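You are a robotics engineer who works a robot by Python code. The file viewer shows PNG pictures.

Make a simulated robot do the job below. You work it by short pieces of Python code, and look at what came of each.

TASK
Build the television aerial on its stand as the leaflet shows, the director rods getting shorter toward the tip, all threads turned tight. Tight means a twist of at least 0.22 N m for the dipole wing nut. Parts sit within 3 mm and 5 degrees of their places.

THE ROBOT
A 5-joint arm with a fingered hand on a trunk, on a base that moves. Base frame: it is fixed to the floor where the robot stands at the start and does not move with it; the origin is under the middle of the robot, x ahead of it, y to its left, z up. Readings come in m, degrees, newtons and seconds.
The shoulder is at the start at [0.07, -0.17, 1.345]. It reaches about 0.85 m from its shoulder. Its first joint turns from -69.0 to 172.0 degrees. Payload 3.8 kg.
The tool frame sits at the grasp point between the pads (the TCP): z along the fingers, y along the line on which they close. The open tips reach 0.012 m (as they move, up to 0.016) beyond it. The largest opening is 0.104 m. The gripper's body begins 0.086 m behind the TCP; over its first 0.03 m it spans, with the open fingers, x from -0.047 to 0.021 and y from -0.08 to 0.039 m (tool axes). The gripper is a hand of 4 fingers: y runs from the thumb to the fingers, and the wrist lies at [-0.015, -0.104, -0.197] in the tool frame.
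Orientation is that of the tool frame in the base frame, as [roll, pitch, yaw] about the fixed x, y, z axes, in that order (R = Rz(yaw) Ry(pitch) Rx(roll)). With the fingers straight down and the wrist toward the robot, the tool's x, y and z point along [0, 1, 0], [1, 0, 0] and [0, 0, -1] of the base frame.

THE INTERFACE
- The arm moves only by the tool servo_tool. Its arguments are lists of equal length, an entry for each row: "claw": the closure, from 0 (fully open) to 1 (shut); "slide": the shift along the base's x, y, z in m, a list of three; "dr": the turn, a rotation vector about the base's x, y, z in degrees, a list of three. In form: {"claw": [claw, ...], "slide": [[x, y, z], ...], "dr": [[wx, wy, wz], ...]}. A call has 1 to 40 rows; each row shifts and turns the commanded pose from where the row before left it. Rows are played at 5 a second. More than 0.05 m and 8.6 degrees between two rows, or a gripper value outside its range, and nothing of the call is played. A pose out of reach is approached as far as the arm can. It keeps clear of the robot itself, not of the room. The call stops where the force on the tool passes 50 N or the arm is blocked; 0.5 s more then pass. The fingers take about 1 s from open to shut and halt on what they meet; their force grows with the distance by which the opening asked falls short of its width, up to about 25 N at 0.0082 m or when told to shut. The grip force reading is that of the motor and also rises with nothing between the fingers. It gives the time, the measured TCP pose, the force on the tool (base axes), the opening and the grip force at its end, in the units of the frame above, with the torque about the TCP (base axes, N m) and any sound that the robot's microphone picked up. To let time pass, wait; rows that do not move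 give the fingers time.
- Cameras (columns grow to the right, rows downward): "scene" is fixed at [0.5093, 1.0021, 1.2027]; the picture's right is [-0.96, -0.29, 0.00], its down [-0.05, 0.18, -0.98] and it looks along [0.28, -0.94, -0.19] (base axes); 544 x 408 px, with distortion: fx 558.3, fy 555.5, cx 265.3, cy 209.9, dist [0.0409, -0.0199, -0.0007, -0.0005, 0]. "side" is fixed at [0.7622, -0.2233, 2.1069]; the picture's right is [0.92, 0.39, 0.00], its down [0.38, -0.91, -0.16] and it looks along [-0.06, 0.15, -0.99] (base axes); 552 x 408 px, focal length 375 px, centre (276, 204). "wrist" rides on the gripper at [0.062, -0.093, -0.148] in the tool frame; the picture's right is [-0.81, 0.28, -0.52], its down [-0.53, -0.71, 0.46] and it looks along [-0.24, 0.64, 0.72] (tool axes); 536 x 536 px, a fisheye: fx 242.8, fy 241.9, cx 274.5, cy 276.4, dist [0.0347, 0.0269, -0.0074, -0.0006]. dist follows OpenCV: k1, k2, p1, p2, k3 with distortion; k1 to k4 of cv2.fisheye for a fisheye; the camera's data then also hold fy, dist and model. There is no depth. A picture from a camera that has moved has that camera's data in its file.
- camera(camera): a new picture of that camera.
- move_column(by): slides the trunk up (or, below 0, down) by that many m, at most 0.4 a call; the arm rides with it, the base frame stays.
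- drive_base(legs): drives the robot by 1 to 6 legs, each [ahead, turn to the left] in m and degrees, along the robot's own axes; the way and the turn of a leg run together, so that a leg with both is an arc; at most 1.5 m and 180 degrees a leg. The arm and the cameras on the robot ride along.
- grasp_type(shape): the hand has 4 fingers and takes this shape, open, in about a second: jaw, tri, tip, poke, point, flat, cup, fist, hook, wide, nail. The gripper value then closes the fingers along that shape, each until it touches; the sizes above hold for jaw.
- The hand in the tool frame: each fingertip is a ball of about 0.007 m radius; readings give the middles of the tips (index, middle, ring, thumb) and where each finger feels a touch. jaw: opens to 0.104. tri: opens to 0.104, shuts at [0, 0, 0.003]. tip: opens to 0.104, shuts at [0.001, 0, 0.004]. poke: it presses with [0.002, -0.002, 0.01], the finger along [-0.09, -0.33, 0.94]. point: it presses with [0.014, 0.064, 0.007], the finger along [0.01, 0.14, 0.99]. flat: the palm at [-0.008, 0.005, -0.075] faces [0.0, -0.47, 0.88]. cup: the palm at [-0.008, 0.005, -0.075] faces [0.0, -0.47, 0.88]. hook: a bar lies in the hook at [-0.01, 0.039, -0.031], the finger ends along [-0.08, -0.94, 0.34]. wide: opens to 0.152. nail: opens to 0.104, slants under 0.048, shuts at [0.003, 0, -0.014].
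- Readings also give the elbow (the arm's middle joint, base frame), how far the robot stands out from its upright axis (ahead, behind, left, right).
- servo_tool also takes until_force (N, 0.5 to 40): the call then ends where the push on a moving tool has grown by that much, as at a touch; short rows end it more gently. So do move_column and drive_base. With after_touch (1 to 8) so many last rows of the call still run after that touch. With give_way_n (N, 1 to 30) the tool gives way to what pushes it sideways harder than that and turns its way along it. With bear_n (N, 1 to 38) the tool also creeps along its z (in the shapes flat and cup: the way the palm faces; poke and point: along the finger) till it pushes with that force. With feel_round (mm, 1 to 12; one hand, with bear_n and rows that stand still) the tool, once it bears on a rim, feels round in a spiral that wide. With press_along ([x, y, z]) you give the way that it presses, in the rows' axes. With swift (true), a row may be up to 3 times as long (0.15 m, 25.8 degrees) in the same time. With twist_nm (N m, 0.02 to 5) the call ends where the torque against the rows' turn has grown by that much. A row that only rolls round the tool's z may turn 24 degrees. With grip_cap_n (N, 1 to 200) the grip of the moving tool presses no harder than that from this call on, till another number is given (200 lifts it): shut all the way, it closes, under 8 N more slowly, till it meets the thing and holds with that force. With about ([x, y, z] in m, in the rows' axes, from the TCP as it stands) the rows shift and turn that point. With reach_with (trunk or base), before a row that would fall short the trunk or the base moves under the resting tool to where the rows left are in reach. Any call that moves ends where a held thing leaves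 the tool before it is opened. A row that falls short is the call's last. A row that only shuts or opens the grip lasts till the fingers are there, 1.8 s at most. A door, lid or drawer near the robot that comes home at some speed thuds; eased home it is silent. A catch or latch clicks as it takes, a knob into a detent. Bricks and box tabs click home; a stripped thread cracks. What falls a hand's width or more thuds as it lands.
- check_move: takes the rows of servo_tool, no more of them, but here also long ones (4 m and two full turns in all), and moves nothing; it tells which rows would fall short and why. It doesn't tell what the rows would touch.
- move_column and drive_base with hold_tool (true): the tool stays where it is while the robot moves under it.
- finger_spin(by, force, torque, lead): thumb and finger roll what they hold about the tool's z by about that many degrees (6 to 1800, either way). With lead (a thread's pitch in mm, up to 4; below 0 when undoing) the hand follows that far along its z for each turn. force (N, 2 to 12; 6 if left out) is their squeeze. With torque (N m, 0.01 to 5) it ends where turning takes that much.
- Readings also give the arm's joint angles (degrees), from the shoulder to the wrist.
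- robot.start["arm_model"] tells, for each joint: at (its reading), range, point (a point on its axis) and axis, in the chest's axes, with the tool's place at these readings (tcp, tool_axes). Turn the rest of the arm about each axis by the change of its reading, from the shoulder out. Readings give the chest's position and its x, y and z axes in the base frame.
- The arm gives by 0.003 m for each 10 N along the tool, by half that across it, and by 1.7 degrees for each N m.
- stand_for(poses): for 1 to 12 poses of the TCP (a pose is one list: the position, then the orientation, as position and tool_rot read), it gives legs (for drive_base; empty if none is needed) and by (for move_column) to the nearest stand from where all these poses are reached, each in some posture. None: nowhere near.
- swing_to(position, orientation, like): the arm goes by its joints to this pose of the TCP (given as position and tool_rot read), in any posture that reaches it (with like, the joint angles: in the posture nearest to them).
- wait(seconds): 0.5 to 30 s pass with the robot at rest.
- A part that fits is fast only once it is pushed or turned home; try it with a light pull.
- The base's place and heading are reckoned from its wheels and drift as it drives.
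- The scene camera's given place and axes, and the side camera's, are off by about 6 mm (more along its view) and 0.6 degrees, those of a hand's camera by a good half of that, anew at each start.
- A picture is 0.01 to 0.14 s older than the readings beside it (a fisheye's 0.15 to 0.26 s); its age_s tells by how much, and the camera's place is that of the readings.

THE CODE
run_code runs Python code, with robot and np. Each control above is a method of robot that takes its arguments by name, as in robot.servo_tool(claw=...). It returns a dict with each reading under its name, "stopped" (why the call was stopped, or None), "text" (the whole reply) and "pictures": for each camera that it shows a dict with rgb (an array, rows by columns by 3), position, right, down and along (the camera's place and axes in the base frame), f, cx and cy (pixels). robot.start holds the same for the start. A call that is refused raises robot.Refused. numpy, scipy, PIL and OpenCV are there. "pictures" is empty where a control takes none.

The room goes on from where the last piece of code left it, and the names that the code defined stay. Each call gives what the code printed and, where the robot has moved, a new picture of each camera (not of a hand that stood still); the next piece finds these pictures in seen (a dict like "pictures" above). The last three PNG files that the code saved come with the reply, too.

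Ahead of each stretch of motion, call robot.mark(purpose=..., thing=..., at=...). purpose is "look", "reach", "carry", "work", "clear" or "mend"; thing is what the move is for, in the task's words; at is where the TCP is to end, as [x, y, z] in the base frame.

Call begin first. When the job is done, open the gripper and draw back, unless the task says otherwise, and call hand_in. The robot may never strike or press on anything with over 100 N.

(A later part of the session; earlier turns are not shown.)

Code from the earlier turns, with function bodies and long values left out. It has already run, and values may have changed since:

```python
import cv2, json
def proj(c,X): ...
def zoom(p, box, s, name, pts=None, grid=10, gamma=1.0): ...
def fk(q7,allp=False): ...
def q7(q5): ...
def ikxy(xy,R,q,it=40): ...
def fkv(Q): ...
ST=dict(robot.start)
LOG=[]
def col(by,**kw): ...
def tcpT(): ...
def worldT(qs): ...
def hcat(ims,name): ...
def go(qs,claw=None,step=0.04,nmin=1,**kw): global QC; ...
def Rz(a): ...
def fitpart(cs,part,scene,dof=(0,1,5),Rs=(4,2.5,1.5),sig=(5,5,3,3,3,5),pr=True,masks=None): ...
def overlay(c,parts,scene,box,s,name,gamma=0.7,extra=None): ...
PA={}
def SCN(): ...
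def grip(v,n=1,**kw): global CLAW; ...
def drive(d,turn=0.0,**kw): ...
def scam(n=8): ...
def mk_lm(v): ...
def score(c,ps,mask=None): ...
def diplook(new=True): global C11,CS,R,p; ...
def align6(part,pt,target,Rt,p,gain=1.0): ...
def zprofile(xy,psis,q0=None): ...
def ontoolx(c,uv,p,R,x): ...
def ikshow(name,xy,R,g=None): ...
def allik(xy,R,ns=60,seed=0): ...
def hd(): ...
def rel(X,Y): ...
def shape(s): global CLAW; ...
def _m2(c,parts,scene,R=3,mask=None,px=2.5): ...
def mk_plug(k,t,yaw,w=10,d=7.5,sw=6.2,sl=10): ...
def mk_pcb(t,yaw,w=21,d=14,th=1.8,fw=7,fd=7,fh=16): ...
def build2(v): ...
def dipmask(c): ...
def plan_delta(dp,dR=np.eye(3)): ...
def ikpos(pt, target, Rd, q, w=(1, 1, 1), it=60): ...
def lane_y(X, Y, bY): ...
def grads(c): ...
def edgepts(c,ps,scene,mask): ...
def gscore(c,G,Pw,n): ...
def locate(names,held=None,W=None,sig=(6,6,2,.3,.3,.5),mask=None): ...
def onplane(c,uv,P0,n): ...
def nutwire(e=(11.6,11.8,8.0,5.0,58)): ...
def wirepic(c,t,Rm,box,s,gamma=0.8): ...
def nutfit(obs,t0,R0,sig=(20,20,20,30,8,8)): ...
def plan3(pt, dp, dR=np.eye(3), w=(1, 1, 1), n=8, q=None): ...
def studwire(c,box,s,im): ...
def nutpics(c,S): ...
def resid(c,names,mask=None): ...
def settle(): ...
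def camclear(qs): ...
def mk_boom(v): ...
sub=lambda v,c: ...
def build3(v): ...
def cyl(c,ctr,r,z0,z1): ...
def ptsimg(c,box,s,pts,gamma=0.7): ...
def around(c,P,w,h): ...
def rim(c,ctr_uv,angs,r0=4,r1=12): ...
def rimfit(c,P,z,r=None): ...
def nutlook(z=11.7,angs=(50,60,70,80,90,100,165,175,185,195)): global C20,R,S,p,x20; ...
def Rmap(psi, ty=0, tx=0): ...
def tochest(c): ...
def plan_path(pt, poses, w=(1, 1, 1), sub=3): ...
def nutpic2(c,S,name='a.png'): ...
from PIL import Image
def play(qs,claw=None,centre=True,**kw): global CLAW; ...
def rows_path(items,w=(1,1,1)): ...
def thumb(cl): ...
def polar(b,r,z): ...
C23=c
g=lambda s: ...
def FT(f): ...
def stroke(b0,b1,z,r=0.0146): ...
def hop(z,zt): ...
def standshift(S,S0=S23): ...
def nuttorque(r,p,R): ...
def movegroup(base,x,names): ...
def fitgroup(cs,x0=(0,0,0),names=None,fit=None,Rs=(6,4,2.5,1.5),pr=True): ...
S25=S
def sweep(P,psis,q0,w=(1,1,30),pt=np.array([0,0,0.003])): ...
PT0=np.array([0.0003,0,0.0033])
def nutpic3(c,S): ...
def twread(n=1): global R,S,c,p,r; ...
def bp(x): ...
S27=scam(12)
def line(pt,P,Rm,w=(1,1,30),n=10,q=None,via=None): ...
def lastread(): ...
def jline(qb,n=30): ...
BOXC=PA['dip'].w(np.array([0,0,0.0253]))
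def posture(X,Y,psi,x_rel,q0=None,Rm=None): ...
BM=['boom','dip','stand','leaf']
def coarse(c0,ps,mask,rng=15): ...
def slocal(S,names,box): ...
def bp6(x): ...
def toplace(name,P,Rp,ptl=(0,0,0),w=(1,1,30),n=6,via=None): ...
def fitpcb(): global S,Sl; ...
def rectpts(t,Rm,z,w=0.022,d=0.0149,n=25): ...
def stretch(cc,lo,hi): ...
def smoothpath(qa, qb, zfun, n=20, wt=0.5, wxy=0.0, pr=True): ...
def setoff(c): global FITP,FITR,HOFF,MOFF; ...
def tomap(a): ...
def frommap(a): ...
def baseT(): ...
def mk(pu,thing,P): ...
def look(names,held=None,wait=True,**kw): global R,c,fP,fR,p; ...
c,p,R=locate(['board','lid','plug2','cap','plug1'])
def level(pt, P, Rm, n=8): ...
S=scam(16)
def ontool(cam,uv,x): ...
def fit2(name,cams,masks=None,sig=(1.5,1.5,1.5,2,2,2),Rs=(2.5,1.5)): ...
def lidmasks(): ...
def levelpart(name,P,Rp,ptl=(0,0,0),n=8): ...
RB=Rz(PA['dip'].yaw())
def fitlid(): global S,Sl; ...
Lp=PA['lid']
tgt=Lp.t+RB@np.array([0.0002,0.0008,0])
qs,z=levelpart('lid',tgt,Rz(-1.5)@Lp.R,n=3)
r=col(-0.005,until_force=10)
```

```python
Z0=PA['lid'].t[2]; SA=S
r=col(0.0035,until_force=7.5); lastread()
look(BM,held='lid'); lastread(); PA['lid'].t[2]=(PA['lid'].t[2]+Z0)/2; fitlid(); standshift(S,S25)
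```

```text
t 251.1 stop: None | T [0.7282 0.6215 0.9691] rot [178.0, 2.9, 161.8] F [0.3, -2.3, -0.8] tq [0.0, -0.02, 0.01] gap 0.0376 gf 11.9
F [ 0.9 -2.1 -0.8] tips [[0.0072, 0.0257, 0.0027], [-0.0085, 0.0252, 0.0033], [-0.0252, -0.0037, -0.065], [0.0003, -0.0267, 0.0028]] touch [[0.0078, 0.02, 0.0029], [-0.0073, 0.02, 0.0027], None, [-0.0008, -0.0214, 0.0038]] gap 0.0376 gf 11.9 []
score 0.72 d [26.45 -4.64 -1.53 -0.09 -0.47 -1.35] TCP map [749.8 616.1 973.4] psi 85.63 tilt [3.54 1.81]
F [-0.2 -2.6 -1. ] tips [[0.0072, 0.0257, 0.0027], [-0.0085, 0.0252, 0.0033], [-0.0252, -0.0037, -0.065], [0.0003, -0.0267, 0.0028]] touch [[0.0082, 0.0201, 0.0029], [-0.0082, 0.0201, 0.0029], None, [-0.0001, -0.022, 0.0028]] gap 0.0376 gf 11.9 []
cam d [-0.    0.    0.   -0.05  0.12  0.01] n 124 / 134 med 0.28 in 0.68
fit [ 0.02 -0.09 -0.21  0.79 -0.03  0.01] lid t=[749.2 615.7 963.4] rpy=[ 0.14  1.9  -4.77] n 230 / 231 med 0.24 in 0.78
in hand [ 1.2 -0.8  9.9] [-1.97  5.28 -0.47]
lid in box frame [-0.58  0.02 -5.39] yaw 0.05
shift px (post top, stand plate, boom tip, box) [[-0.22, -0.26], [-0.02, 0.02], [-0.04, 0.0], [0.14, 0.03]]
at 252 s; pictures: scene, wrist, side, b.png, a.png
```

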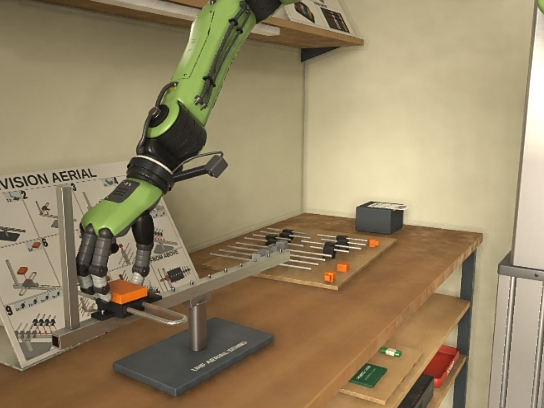

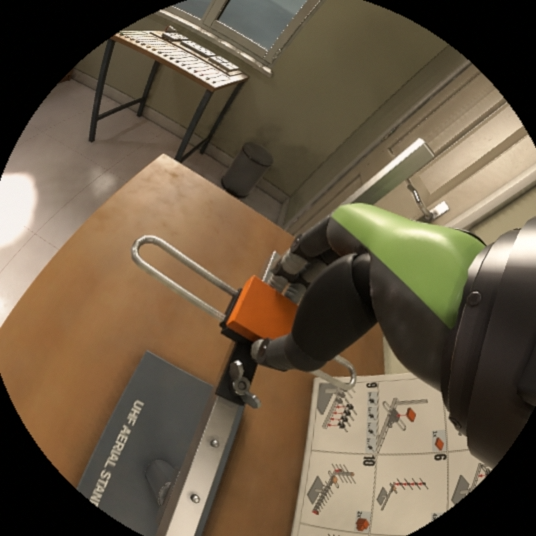

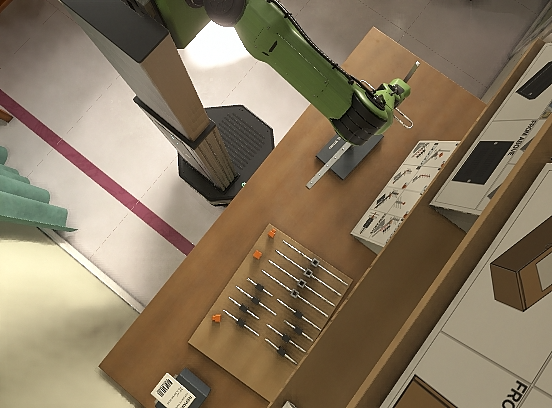

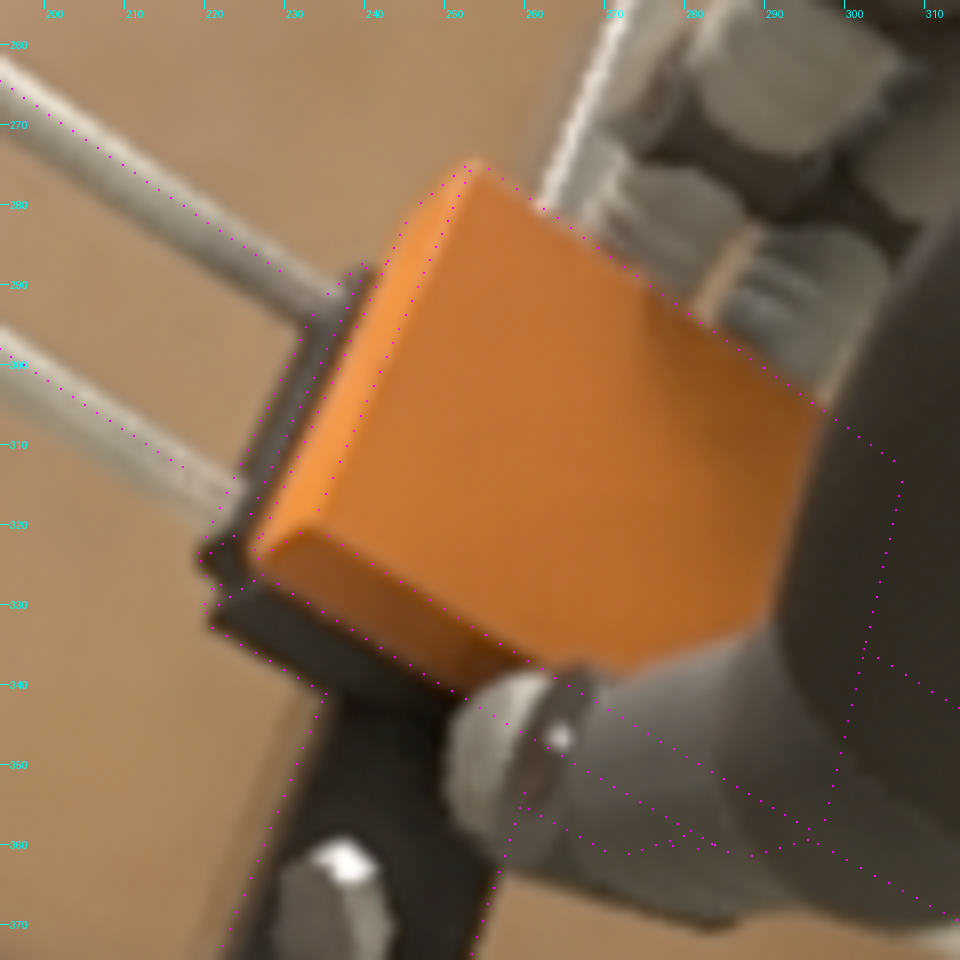

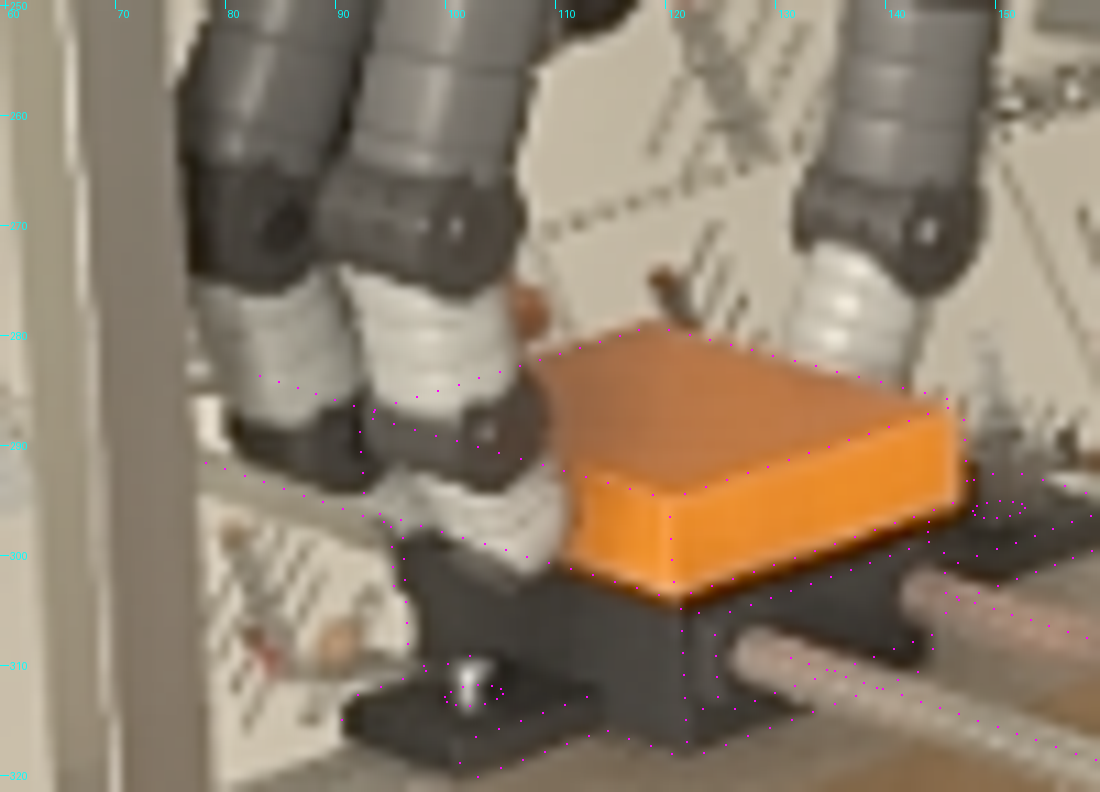

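```python
grip(0.72,1,grip_cap_n=24)
r=col(-0.009,until_force=20); lastread()
look(BM,held='lid'); lastread(); PA['lid'].t=BOXC+[-0.0004,0,-0.0065]; PA['lid'].R=RB.copy(); fitlid(); standshift(S,S25)
hcat([zoom(s,(105,272,155,312),14,None,gamma=0.7) for s in (SA,S)],'c.png')
```

```text
t 252.3 stop: None | T [0.7283 0.6212 0.9694] rot [177.7, 2.8, 161.8] F [-1.0, -2.5, 0.0] tq [-0.03, 0.01, 0.04] gap 0.0339 gf 20.0
tips [[0.0087, 0.0251, 0.0037], [-0.0088, 0.025, 0.0033], [-0.0252, -0.0037, -0.065], [-0.0003, -0.0268, 0.0031]] touch [[0.0094, 0.0211, 0.0038], [-0.0093, 0.0209, 0.0034], None, [-0.0002, -0.0215, 0.0031]]
t 253.7 stop: None | T [0.7278 0.6224 0.9646] rot [177.6, 3.1, 161.7] F [0.6, -6.2, 17.4] tq [-0.09, 0.04, -0.04] gap 0.0351 gf 22.4
F [ 2.2 -5.8 17.4] tips [[0.009, 0.0237, 0.0035], [-0.0087, 0.0246, 0.002], [-0.0243, -0.0044, -0.0657], [0.0006, -0.0266, 0.0026]] touch [[0.0089, 0.0193, 0.0034], [-0.0088, 0.0187, 0.0018], None, [-0.0004, -0.0226, 0.0029]] gap 0.0351 gf 22.4 ['heard: snap']
score 0.74 d [26.72 -5.1  -1.35 -0.04 -0.43 -1.32] TCP map [749.1 617.4 969.5] psi 85.63 tilt [3.76 1.98]
F [ 1.1 -4.8 15.9] tips [[0.0077, 0.0225, 0.0026], [-0.0083, 0.0236, 0.0036], [-0.0243, -0.0044, -0.0657], [-0.0012, -0.0282, 0.003]] touch [[0.0075, 0.019, 0.0027], [-0.009, 0.0193, 0.0023], None, [-0.001, -0.0229, 0.0033]] gap 0.0352 gf 19.0 []
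cam d [-0.    0.    0.   -0.06  0.13  0.  ] n 123 / 132 med 0.28 in 0.65
fit [ 0.14  0.09  0.42 -0.6   2.27  0.07] lid t=[749.5 615.8 962.7] rpy=[-0.79  2.21 -4.76] n 226 / 227 med 0.27 in 0.73
in hand [-0.1 -1.9  6.8] [-3.08  5.79 -0.48]
lid in box frame [-0.27  0.07 -6.08] yaw 0.06
shift px (post top, stand plate, boom tip, box) [[-0.2, -0.17], [-0.02, 0.02], [-0.08, -0.02], [0.15, 0.11]]
at 254 s; pictures: scene, wrist, side, b.png, a.png, c.png
```

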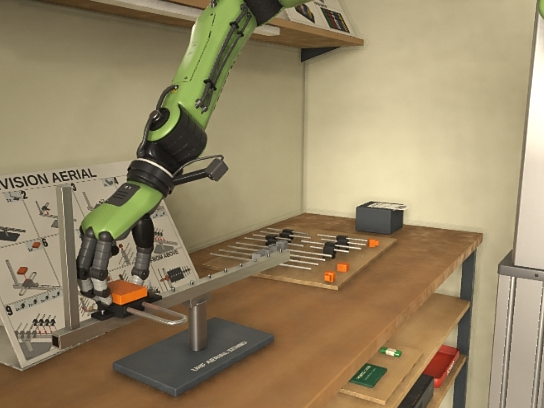

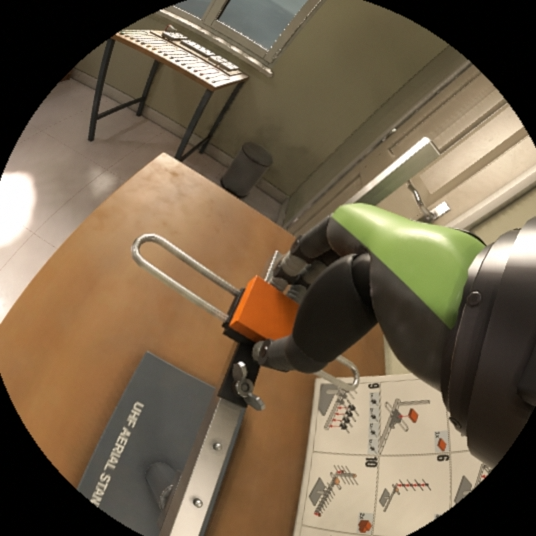

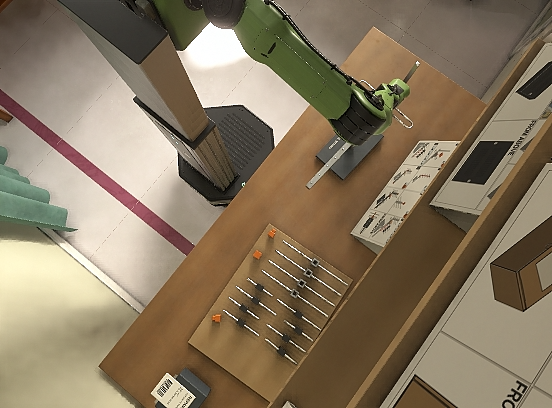

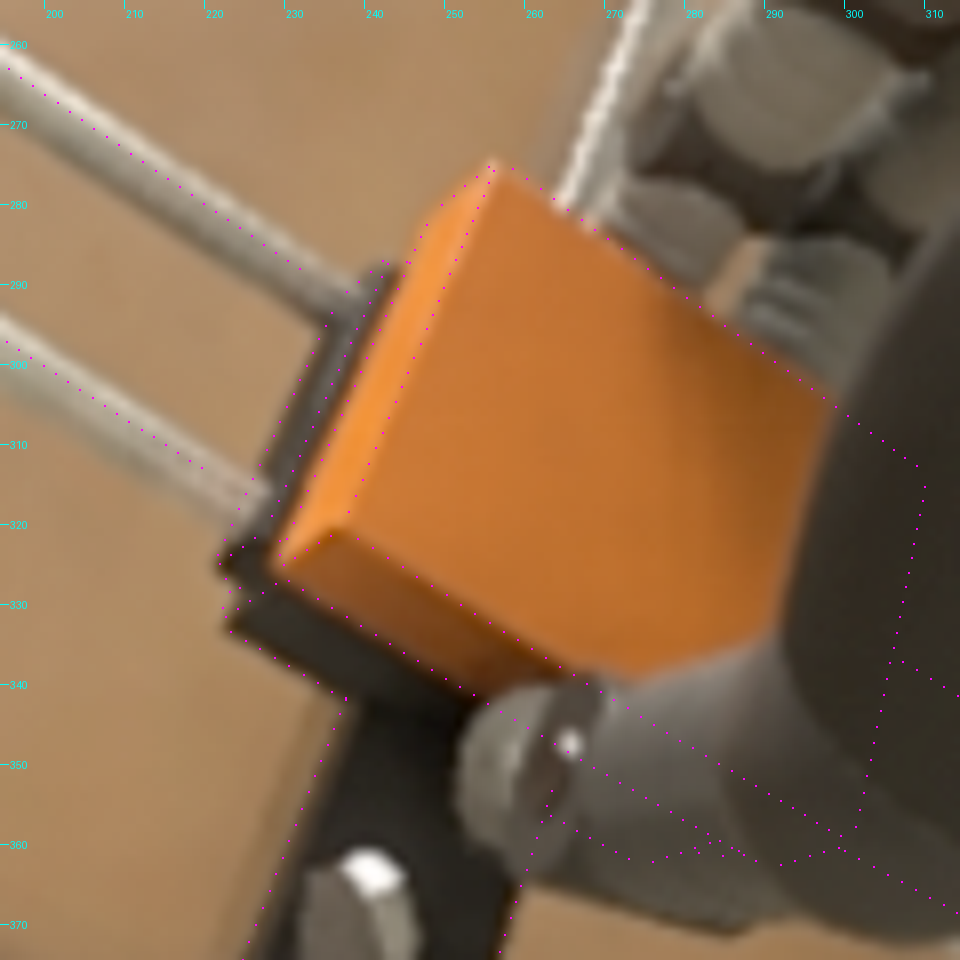

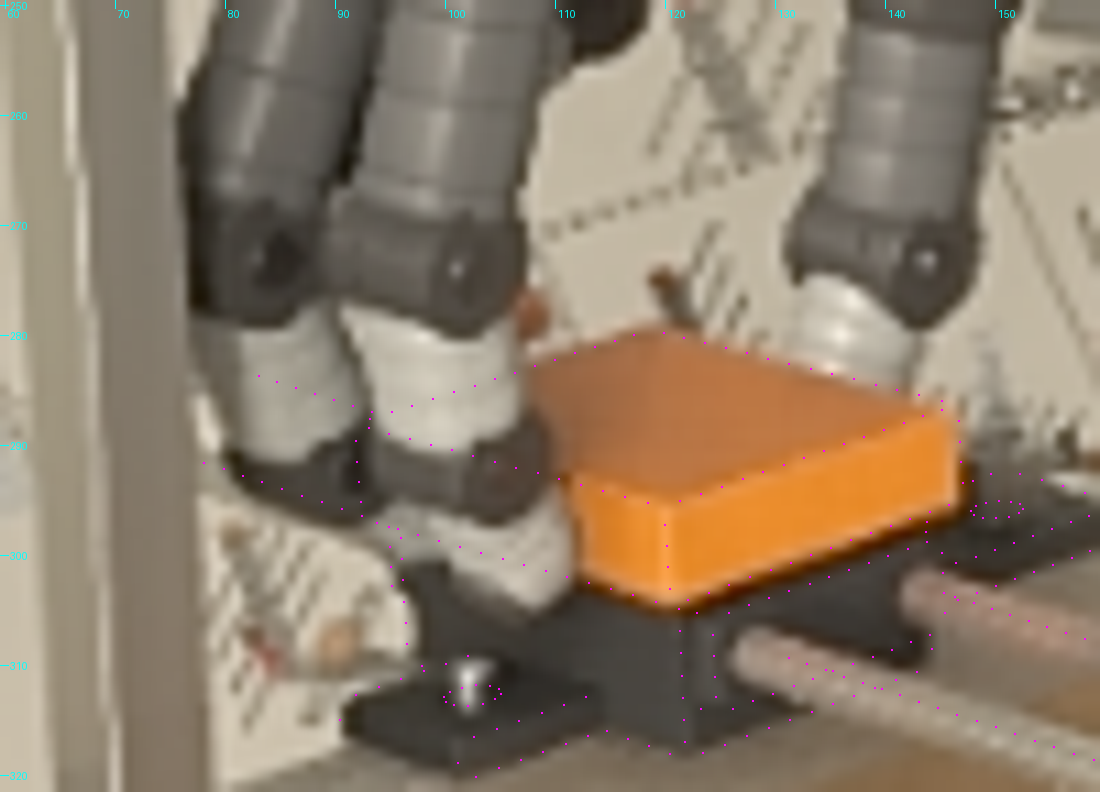

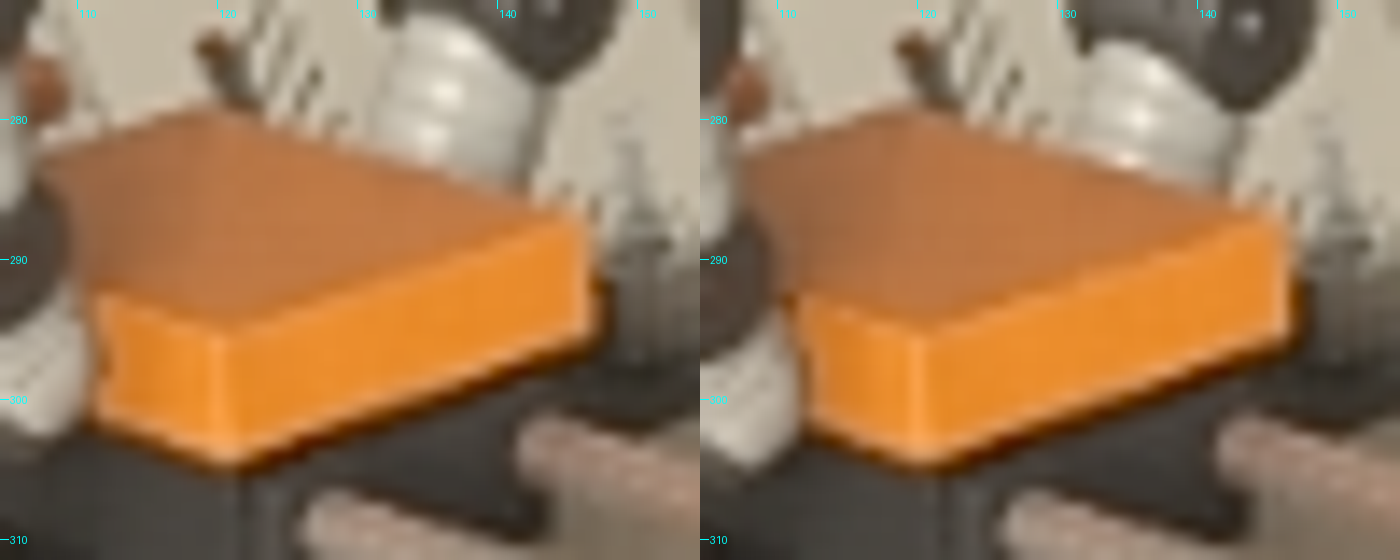

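```python
print([(l['clock'],l.get('heard')) for l in LOG if 'heard' in l or 'heard' in l.get('text','')])
print([np.round(s*1000) for s in PA['leaf'].segs])
cs=[k for k,v in globals().items() if isinstance(v,dict) and 'rgb' in v and k.startswith('C')]; print(cs)
```

```text
[(253.7, 'snap')]
[array([921., 649., 830., 925., 437., 830.]), array([925., 437., 830., 928., 225., 830.]), array([ 921.,  649.,  830., 1069.,  651., 1087.]), array([ 928.,  225.,  830., 1077.,  228., 1087.])]
['C6', 'C7', 'C8', 'C9', 'C10', 'CS', 'C11', 'C12', 'C13', 'C14', 'C15', 'C16', 'C17', 'C18', 'C19', 'C20', 'C21', 'C22', 'C23', 'C24', 'C25', 'C26']
at 254 s; pictures: none, as the robot has not moved
```

```python
def leafimg(cc,u0,u1,v0,v1,s=5):
    O=np.array([1069,651,1087.])*1e-3; U=np.array([7.5,-423.5,0])*1e-3; V=np.array([-148,-2.5,-257.])*1e-3
    W_=int((u1-u0)*424*s); H_=int((v1-v0)*297*s); u,v=np.meshgrid(np.linspace(u0,u1,W_),np.linspace(v0,v1,H_))
    X=O+u[...,None]*U+v[...,None]*V; uv=proj(cc,X.reshape(-1,3)).reshape(H_,W_,2).astype(np.float32)
    im=np.clip(cv2.remap(cc.get('rgbf',cc['rgb']).astype(np.float32),uv[...,0],uv[...,1],cv2.INTER_LANCZOS4),0,255); return Image.fromarray((255*(im/255)**0.8).astype(np.uint8))
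leafimg(C23,0,1,0,0.72,3.6).save('a.png'); leafimg(c,0,1,0.3,1,3.6).save('b.png'); leafimg(S27,0,1,0,1,3.4).save('c.png')
```

```text
at 254 s; pictures: a.png, b.png, c.png
```

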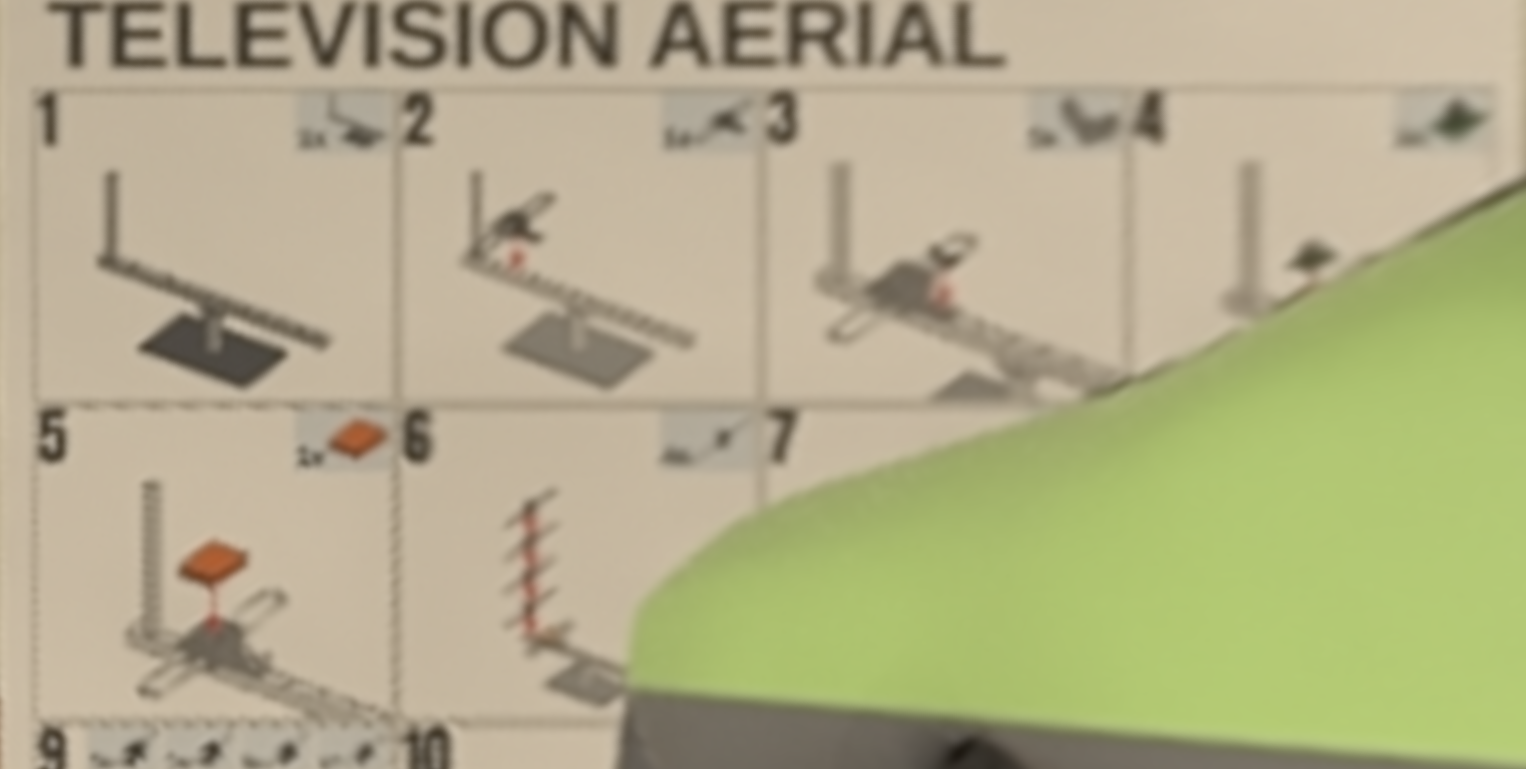

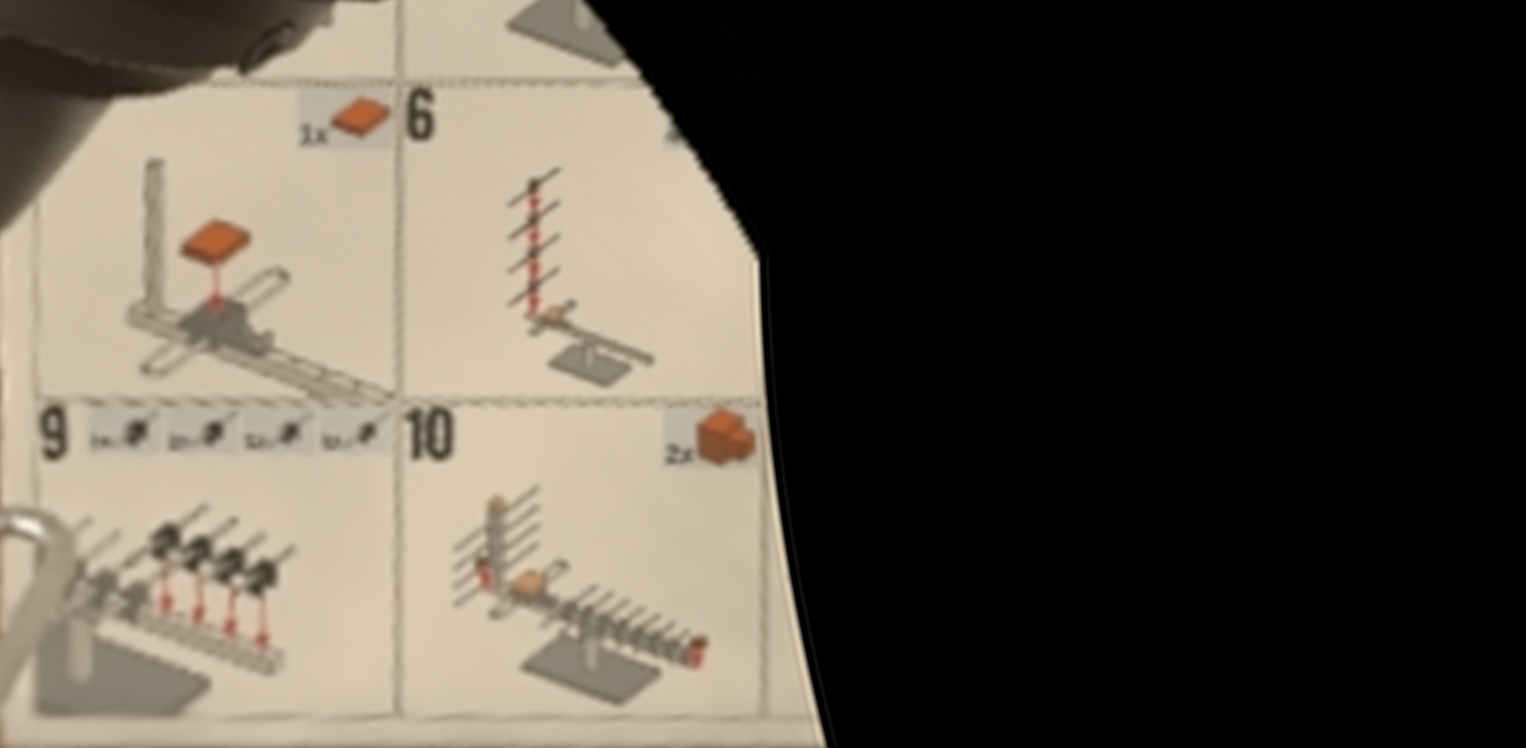

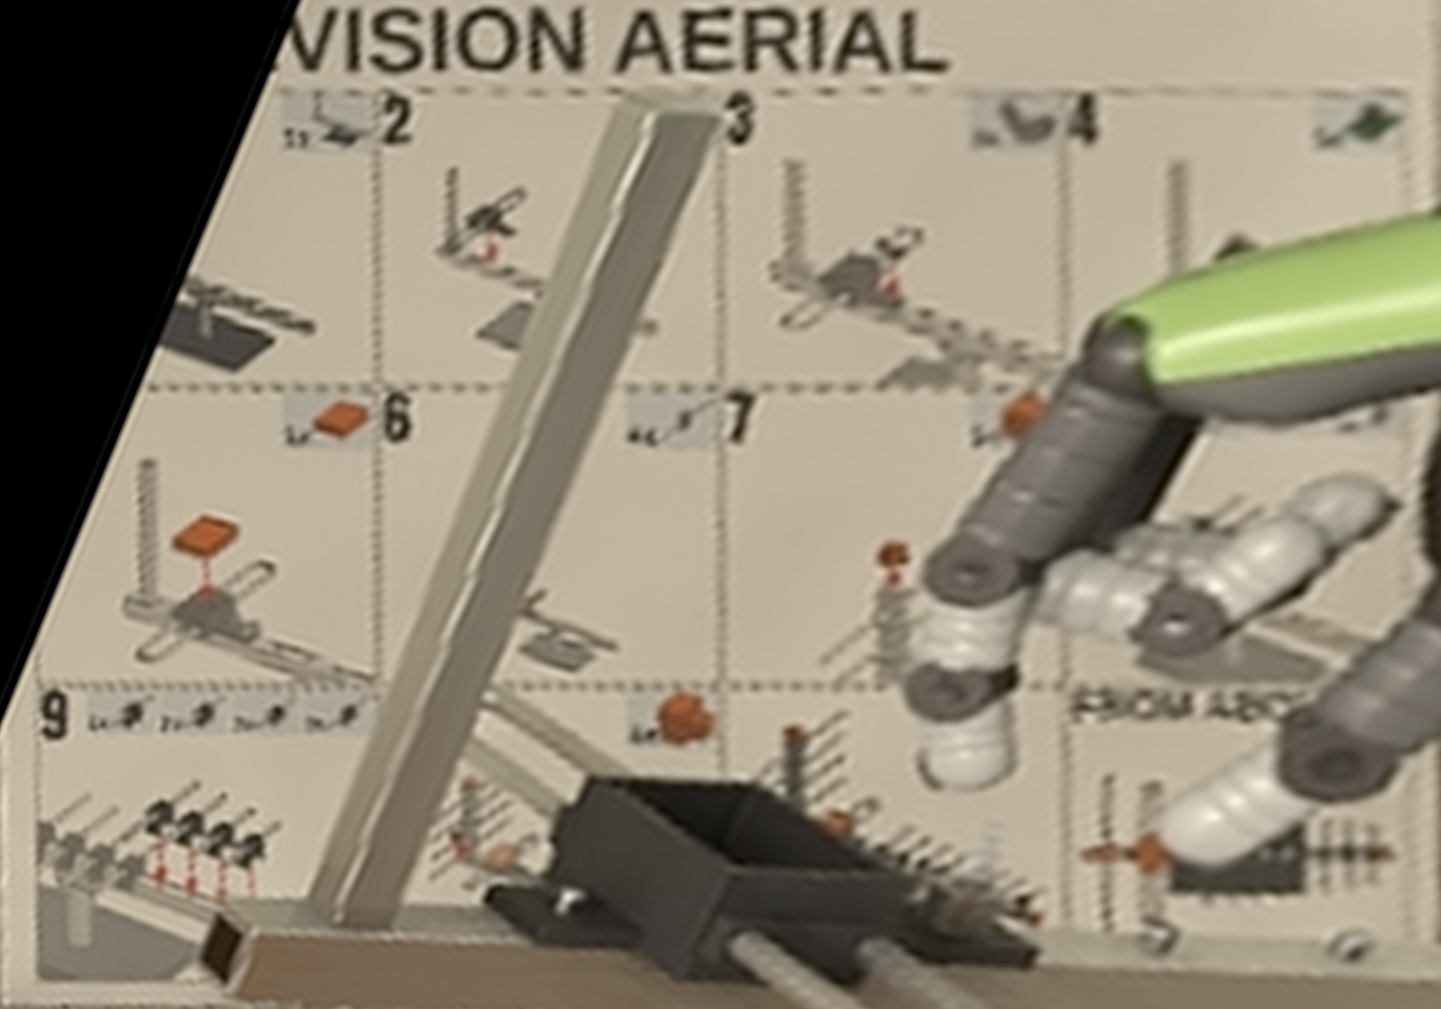

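```python
mk('clear','lid',BOXC+[0,0,0.06])
col(0.005)
grip(0.545,1,grip_cap_n=8)
col(ST['trunk travel left (down, up)'][1]-0.003)
PA['lid'].t=BOXC+[0,0,-0.0058]; PA['lid'].R=RB.copy(); del PA['lid'].inhand
PCB=PA.pop('pcb'); GRP=['boom','dip','stand','lid']
look(BM); S=scam(16); standshift(S,S25); S28=S
zoom(S,(85,262,165,325),12,'a.png',gamma=0.7)
POST=PA['boom'].w(np.array([0,0.0439,0.17125])); print(POST)
def scan(y,psi,ty,xs,tx=0):
    for x in xs:
        o=allik([x,y],Rz(-90)@Rmap(psi,ty,tx),ns=12)
        print('  y',y,'psi',psi,'lean',ty,'x',x,[(np.round(q).tolist(),round(z,3)) for q,z in o])
print(np.round(Rmap(0,25)[:,2],2))
for ty in (25,-25):
    scan(-0.52,-4.4,ty,(0.2,0.3,0.4,0.5,0.6)); scan(-0.66,4.2,ty,(0.1,0.2,0.3,0.4,0.5))
```

```text
t 255.0 stop: None | T [0.7293 0.6213 0.9663] rot [177.7, 2.9, 161.8] F [-0.5, -1.8, 3.1] tq [0.03, -0.03, -0.02] gap 0.0347 gf 17.1
t 256.3 stop: None | T [0.729  0.6223 0.9656] rot [177.7, 2.7, 161.9] F [-0.2, 0.7, 0.0] tq [0.01, -0.03, 0.02] gap 0.0482 gf 0.1
tips [[0.009, 0.0305, 0.0046], [-0.0095, 0.0309, 0.0039], [-0.026, -0.0067, -0.0563], [-0.0005, -0.0325, 0.0021]] touch None
t 257.4 stop: None | T [0.7284 0.6205 1.0209] rot [177.7, 2.7, 161.9] F [-1.1, 0.1, 0.5] tq [0.01, -0.01, -0.02] gap 0.0482 gf 0.1
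score 0.70 d [26.19 -4.43 -1.53 -0.04 -0.37 -1.42] TCP map [ 750.3  616.8 1024.6] psi 85.60 tilt [3.53 1.9 ]
shift px (post top, stand plate, boom tip, box) [[-0.16, -0.01], [-0.02, 0.02], [-0.05, -0.01], [0.13, 0.12]]
[0.7552 0.6868 1.1155]
[-0.    0.42 -0.91]
  y -0.52 psi -4.4 lean 25 x 0.2 []
  y -0.52 psi -4.4 lean 25 x 0.3 [([-41.0, 61.0, 109.0, -65.0, 146.0], np.float64(-0.476))]
  y -0.52 psi -4.4 lean 25 x 0.4 [([-15.0, 45.0, 96.0, -68.0, 120.0], np.float64(-0.484))]
  y -0.52 psi -4.4 lean 25 x 0.5 [([6.0, 40.0, 89.0, -77.0, 105.0], np.float64(-0.424))]
  y -0.52 psi -4.4 lean 25 x 0.6 []
  y -0.66 psi 4.2 lean 25 x 0.1 []
  y -0.66 psi 4.2 lean 25 x 0.2 [([-2.0, 39.0, 9.0, 15.0, 104.0], np.float64(-0.658))]
  y -0.66 psi 4.2 lean 25 x 0.3 [([-57.0, 83.0, 84.0, -30.0, 167.0], np.float64(-0.459))]
  y -0.66 psi 4.2 lean 25 x 0.4 []
  y -0.66 psi 4.2 lean 25 x 0.5 [([85.0, 52.0, 62.0, -106.0, 44.0], np.float64(0.067))]
  y -0.52 psi -4.4 lean -25 x 0.2 [([-14.0, 36.0, 78.0, -89.0, 87.0], np.float64(-0.595))]
  y -0.52 psi -4.4 lean -25 x 0.3 [([0.0, 38.0, 83.0, -105.0, 78.0], np.float64(-0.501))]
  y -0.52 psi -4.4 lean -25 x 0.4 []
  y -0.52 psi -4.4 lean -25 x 0.5 []
  y -0.52 psi -4.4 lean -25 x 0.6 []
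  y -0.66 psi 4.2 lean -25 x 0.1 [([-7.0, 40.0, 31.0, -43.0, 76.0], np.float64(-0.66))]
  y -0.66 psi 4.2 lean -25 x 0.2 [([1.0, 41.0, 38.0, -56.0, 70.0], np.float64(-0.618))]
  y -0.66 psi 4.2 lean -25 x 0.3 [([11.0, 44.0, 48.0, -73.0, 63.0], np.float64(-0.535))]
  y -0.66 psi 4.2 lean -25 x 0.4 []
  y -0.66 psi 4.2 lean -25 x 0.5 []
at 258 s; pictures: scene, wrist, side, a.png
```

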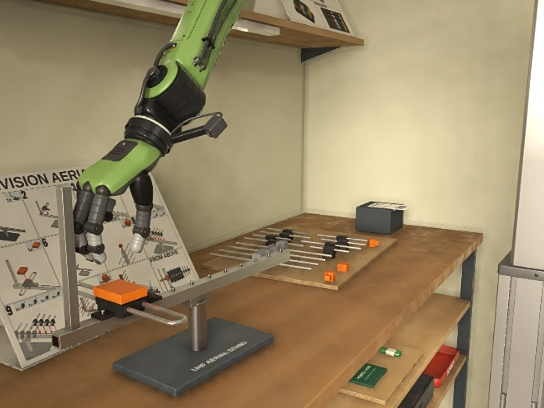

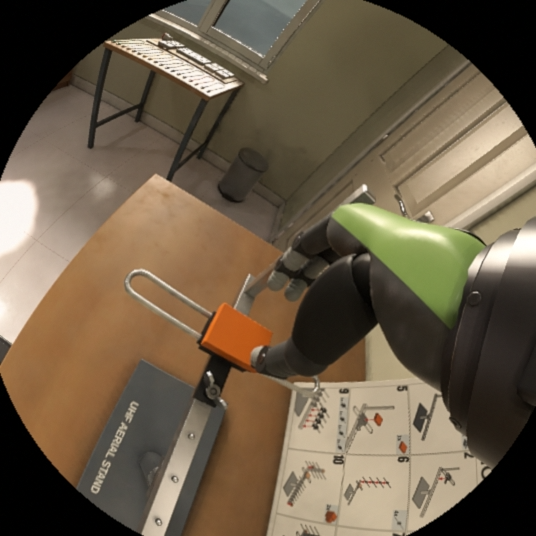

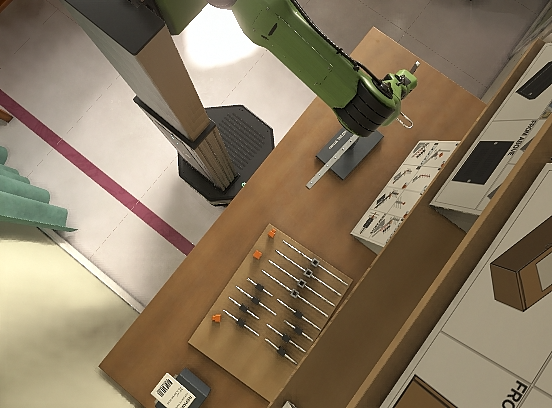

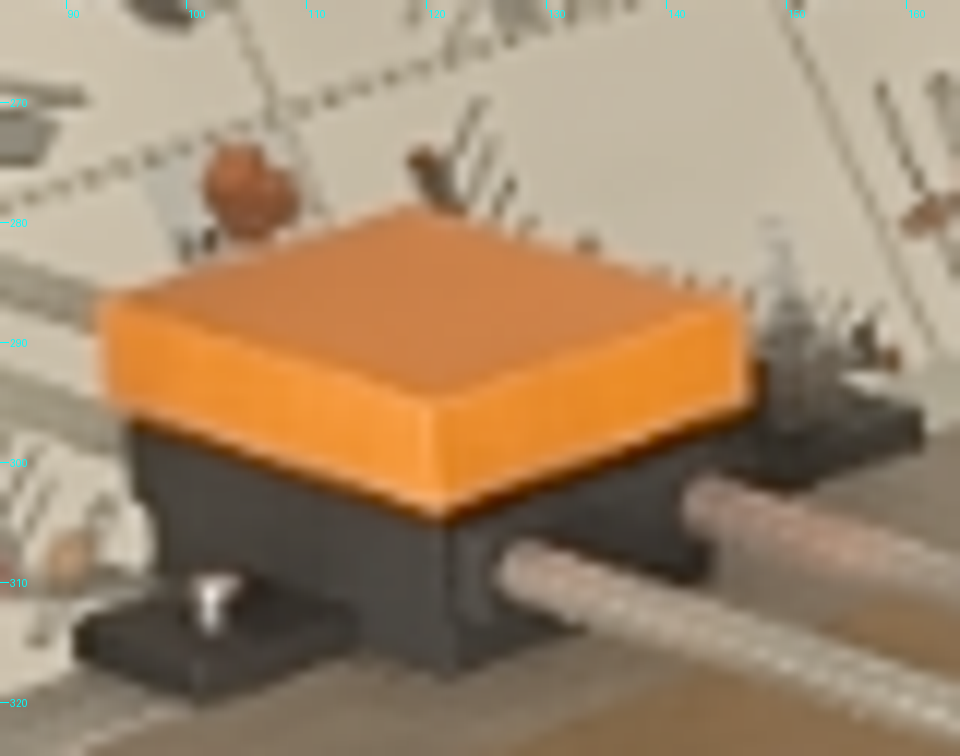

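```python
def scan(y,psi,ty,xs,tx=0):
    print('y',y,'psi',psi,'lean',ty,tx)
    for x in xs:
        o=allik([x,y],Rz(-90)@Rmap(psi,ty,tx),ns=10)
        if o: print('    x',x,[(np.round(q).astype(int).tolist(),float(round(z,3))) for q,z in o])
for ty in (0,25):
    scan(-0.52,85.6,ty,(0.3,0.35,0.4,0.45,0.5,0.55,0.6)); scan(-0.66,94.2,ty,(0.1,0.2,0.3,0.35,0.4,0.5))
scan(-0.52,-4.4,25,(0.52,0.54,0.56,0.58)); scan(-0.52,-4.4,25,(0.45,0.5,0.55),tx=-10); scan(-0.52,-4.4,25,(0.45,0.5,0.55),tx=10)
scan(-0.66,4.2,25,(0.25,0.3,0.35,0.4,0.45),tx=-10); scan(-0.66,4.2,25,(0.25,0.3,0.35,0.4,0.45),tx=10)
```

```text
y -0.52 psi 85.6 lean 0 0
    x 0.3 [([-52, 77, 90, -3, 80], -0.496)]
    x 0.35 [([-53, 87, 92, -5, 91], -0.459)]
    x 0.4 [([-53, 97, 92, -4, 101], -0.421)]
    x 0.45 [([-54, 107, 89, -2, 111], -0.383)]
    x 0.5 [([-54, 117, 84, 3, 120], -0.344)]
    x 0.55 [([-55, 125, 76, 10, 128], -0.298), ([123, 35, 18, -103, -32], 0.152)]
    x 0.6 [([-55, 132, 66, 21, 136], -0.239)]
y -0.66 psi 94.2 lean 0 0
    x 0.2 [([-54, 75, 53, 39, 71], -0.474)]
    x 0.3 [([-53, 86, 58, 34, 83], -0.42)]
    x 0.35 [([-53, 93, 58, 34, 90], -0.383)]
    x 0.4 [([-53, 101, 56, 36, 97], -0.336), ([129, 56, 15, -108, -59], 0.079)]
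    x 0.5 [([-51, 124, 19, 74, 120], -0.058), ([-52, 118, 37, 55, 115], -0.166)]
y -0.52 psi 85.6 lean 25 0
    x 0.3 [([-52, 80, 74, 33, 99], -0.452)]
    x 0.35 [([-50, 86, 75, 32, 105], -0.418)]
    x 0.4 [([-48, 94, 75, 32, 113], -0.374)]
    x 0.45 [([-31, 135, 9, 105, 157], 0.183), ([-46, 101, 74, 34, 121], -0.32)]
    x 0.5 [([-32, 134, 22, 92, 156], 0.134), ([-43, 110, 69, 39, 130], -0.246)]
    x 0.55 [([-35, 130, 42, 70, 151], 0.016), ([-38, 122, 57, 53, 143], -0.108)]
y -0.66 psi 94.2 lean 25 0
    x 0.1 [([-57, 76, 22, 91, 87], -0.344)]
    x 0.2 [([-54, 84, 31, 82, 95], -0.331)]
    x 0.3 [([-50, 94, 32, 81, 107], -0.259)]
y -0.52 psi -4.4 lean 25 0
    x 0.52 [([11, 39, 88, -80, 102], -0.401)]
    x 0.54 [([16, 39, 88, -83, 99], -0.371)]
    x 0.56 [([22, 39, 87, -88, 95], -0.329)]
    x 0.58 [([40, 40, 90, -104, 83], -0.185)]
y -0.52 psi -4.4 lean 25 -10
    x 0.45 [([-1, 51, 111, -97, 112], -0.327)]
y -0.52 psi -4.4 lean 25 10
    x 0.45 [([8, 30, 47, -34, 102], -0.633)]
    x 0.5 [([16, 29, 43, -37, 98], -0.606)]
    x 0.55 [([24, 29, 42, -43, 94], -0.563)]
y -0.66 psi 4.2 lean 25 -10
    x 0.35 [([-26, 60, 81, -45, 130], -0.472)]
    x 0.4 [([-11, 53, 72, -45, 115], -0.479)]
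    x 0.45 [([1, 49, 66, -47, 105], -0.466), ([79, 57, 78, -111, 44], 0.099)]
y -0.66 psi 4.2 lean 25 10
    x 0.45 [([97, 55, 55, -113, 36], 0.095)]
at 258 s; pictures: none, as the robot has not moved
```

```python
HB=np.array([[0,0,0,8],[0,25,-15,12],[0,-25,-20,12],[-10,40,-40,18],[-12,25,-85,32],[-12,-20,-90,35],[-15,-60,-140,38],[62,-93,-148,28],[-35,0,-55,14]])*1e-3
def spheres(q,b,cz):
    p_,R_,pts,_=fk(q7(q),allp=True); out=[]
    for a,b_,r0,r1 in ((1,2,0.07,0.062),(2,3,0.062,0.055),(3,4,0.055,0.045)):
        for t in np.linspace(0,1,6): out.append(np.r_[pts[a]+(pts[b_]-pts[a])*t,r0+(r1-r0)*t])
    for h in HB: out.append(np.r_[p_+R_@h[:3],h[3]])
    out=np.array(out); out[:,:3]=out[:,:3]@Rz(hd()).T+np.array([b[0],b[1],cz+0.005]); return out
def room(qs,b=None,cz=None,pr=True):
    b=baseT() if b is None else b; cz=ST['chest position'][2] if cz is None else cz; m=dict(shelf=9,leaf=9,wall=9,back=9)
    for q in np.atleast_2d(qs):
        s=spheres(q,b,cz); X,Y,Z,r_=s.T
        m['shelf']=min(m['shelf'],(np.hypot(np.maximum(0.927-X,0),np.maximum(1.345-Z,0))-r_).min())
        t=np.clip(((X-0.925)*0.148+(Z-0.83)*0.257)/(0.148**2+0.257**2),0,1)
        m['leaf']=min(m['leaf'],(np.sqrt((X-0.925-t*0.148)**2+(Z-0.83-t*0.257)**2+np.maximum(np.abs(Y-0.437)-0.213,0)**2)-r_).min())
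        m['wall']=min(m['wall'],(Y+0.625-r_).min()); m['back']=min(m['back'],(1.17-X-r_).min())
    if pr: print('room',{k:round(float(v),3) for k,v in m.items()})
    return m
LEAN=24
R1=PA['r1']; q,z,d,xy=posture(R1.t[0],R1.t[1],0,0.2,q0=[-54,84,31,82,95],Rm=Rmap(94.2,LEAN)); print(np.round(q),z,d,xy)
bb=baseT()+[0,d,0]; print(np.round(spheres(q,bb,1.2)[[0,5,11,17,24,25]],3))
for cz in (1.486,1.42,1.38,1.34,1.30): print(cz,end=' '); room(q,bb,cz)
qs=jline(q,10); print(np.round(fkv(qs)[0],3))
for i in range(11): print(i,end=' '); room(qs[i],bb,1.486)
```

```text
[-55.  83.  33.  79.  94.] -0.3450956126390765 -0.3931903184100386 [ 0.2    -0.6563]
[[ 0.405 -0.053  1.205  0.07 ]
 [ 0.742 -0.072  1.157  0.062]
 [ 0.994 -0.024  1.034  0.055]
 [ 0.974  0.008  0.994  0.045]
 [ 0.968  0.019  0.982  0.038]
 [ 0.903 -0.019  1.02   0.028]]
1.486 room {'shelf': -0.056, 'leaf': 0.194, 'wall': 0.491, 'back': 0.121}
1.42 room {'shelf': -0.004, 'leaf': 0.162, 'wall': 0.491, 'back': 0.121}
1.38 room {'shelf': 0.031, 'leaf': 0.147, 'wall': 0.491, 'back': 0.121}
1.34 room {'shelf': 0.068, 'leaf': 0.133, 'wall': 0.491, 'back': 0.121}
1.3 room {'shelf': 0.102, 'leaf': 0.121, 'wall': 0.491, 'back': 0.121}
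[[ 0.349 -0.513 -0.464]
 [ 0.343 -0.532 -0.465]
 [ 0.334 -0.552 -0.464]
 [ 0.323 -0.57  -0.459]
 [ 0.31  -0.588 -0.452]
 [ 0.295 -0.604 -0.441]
 [ 0.278 -0.619 -0.427]
 [ 0.26  -0.632 -0.411]
 [ 0.241 -0.642 -0.391]
 [ 0.221 -0.651 -0.369]
 [ 0.2   -0.656 -0.345]]
0 room {'shelf': 0.123, 'leaf': 0.236, 'wall': 0.492, 'back': 0.366}
1 room {'shelf': 0.109, 'leaf': 0.215, 'wall': 0.492, 'back': 0.336}
2 room {'shelf': 0.092, 'leaf': 0.197, 'wall': 0.492, 'back': 0.306}
3 room {'shelf': 0.074, 'leaf': 0.181, 'wall': 0.492, 'back': 0.277}
4 room {'shelf': 0.056, 'leaf': 0.17, 'wall': 0.492, 'back': 0.249}
5 room {'shelf': 0.036, 'leaf': 0.162, 'wall': 0.492, 'back': 0.222}
6 room {'shelf': 0.015, 'leaf': 0.16, 'wall': 0.492, 'back': 0.197}
7 room {'shelf': -0.004, 'leaf': 0.163, 'wall': 0.491, 'back': 0.174}
8 room {'shelf': -0.023, 'leaf': 0.167, 'wall': 0.491, 'back': 0.154}
9 room {'shelf': -0.04, 'leaf': 0.177, 'wall': 0.491, 'back': 0.136}
10 room {'shelf': -0.056, 'leaf': 0.194, 'wall': 0.491, 'back': 0.121}
at 258 s; pictures: none, as the robot has not moved
```

```python
GZ=0.0335
G=R1.w(np.array([0,0,GZ])); mk('reach','reflector',G+[0,0,0.03])
drive(d*0.985)
shape('tip')
Rr=Rz(-hd())@Rmap(94.2,LEAN); q,z=ikxy(rel(G[0],G[1]+0.001)-(Rr@PT0)[:2],Rr,q)
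qs=jline(q,20)
go(qs[:10],claw=0.76)
col(-0.125)
room(qs[9:]); print(np.round(worldT(qs[9:])[[0,-1]],3))
go(qs[9:])
col(G[2]+0.03-(tomap(tcpT())[2]-0.003))
BL=['board','cap','a','b','c','d','e','f','g','r1','r2','r3','r4','plug1','plug2']
look(BL); fitpart([c],R1,SCN(),Rs=(3,2,1.5)); G=R1.w(np.array([0,0,GZ])); print('err',np.round((p+R@PT0-G)*1000,1))
overlay(c,[PA[k] for k in BL],SCN(),(100,150,420,500),3,'b.png')
```

```text
t 260.5 stop: None | T [0.7337 0.2376 1.0196] rot [177.8, 2.9, 162.2] F [1.2, -0.1, 0.4] tq [-0.05, 0.0, 0.02] gap 0.0482 gf 0.1
base T [ 0.2312 -0.122   1.4853] heading 91.35
t 261.4 stop: None | T [0.7339 0.235  1.0193] rot [177.7, 2.8, 162.2] F [-0.3, -0.3, 0.1] tq [-0.03, -0.03, 0.03] gap 0.0938 gf 0.1
centred by [ 0.8  0.5 -1. ]
t 262.9 stop: None | T [0.8188 0.1867 1.0344] rot [178.9, -8.9, 165.9] F [0.4, 0.0, 0.2] tq [0.02, -0.04, 0.01] gap 0.0445 gf 0.8
joints off plan [-0.2578 -0.0188  0.7045 -1.225   0.0877]
t 264.9 stop: None | T [0.8189 0.1881 0.9099] rot [179.0, -9.0, 166.1] F [-0.1, 0.9, 0.4] tq [0.01, -0.05, 0.01] gap 0.0254 gf 0.0
room {'shelf': 0.053, 'leaf': 0.102, 'wall': 0.495, 'back': 0.122}
[[0.82  0.189 0.911]
 [0.882 0.084 1.012]]
centred by [ 1.4  0.1 -1. ]
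t 267.1 stop: None | T [0.8824 0.0833 1.007 ] rot [-179.7, -23.7, 170.0] F [-0.5, -0.4, -0.5] tq [0.0, -0.01, -0.01] gap 0.0254 gf 0.1
joints off plan [-0.213  -0.0864  0.551  -1.0447 -0.0074]
t 268.9 stop: None | T [0.8809 0.0833 0.8987] rot [-179.7, -23.7, 170.0] F [0.2, 0.5, 0.8] tq [0.0, 0.01, -0.02] gap 0.0254 gf 0.1
score 0.48 d [ 6.64 -7.6  -2.22 -0.12 -0.19 -1.87] TCP map [886.4  75.1 904.2] psi 93.50 tilt [-23.31  -1.87]
fit [-0.51  0.25 -0.18] r1 t=[889.   73.6 835.8] rpy=[0.  0.  3.8] n 175 / 176 med 0.10 in 0.87
err [-4.2  1.4 31.9]
at 269 s; pictures: scene, wrist, side, b.png
```

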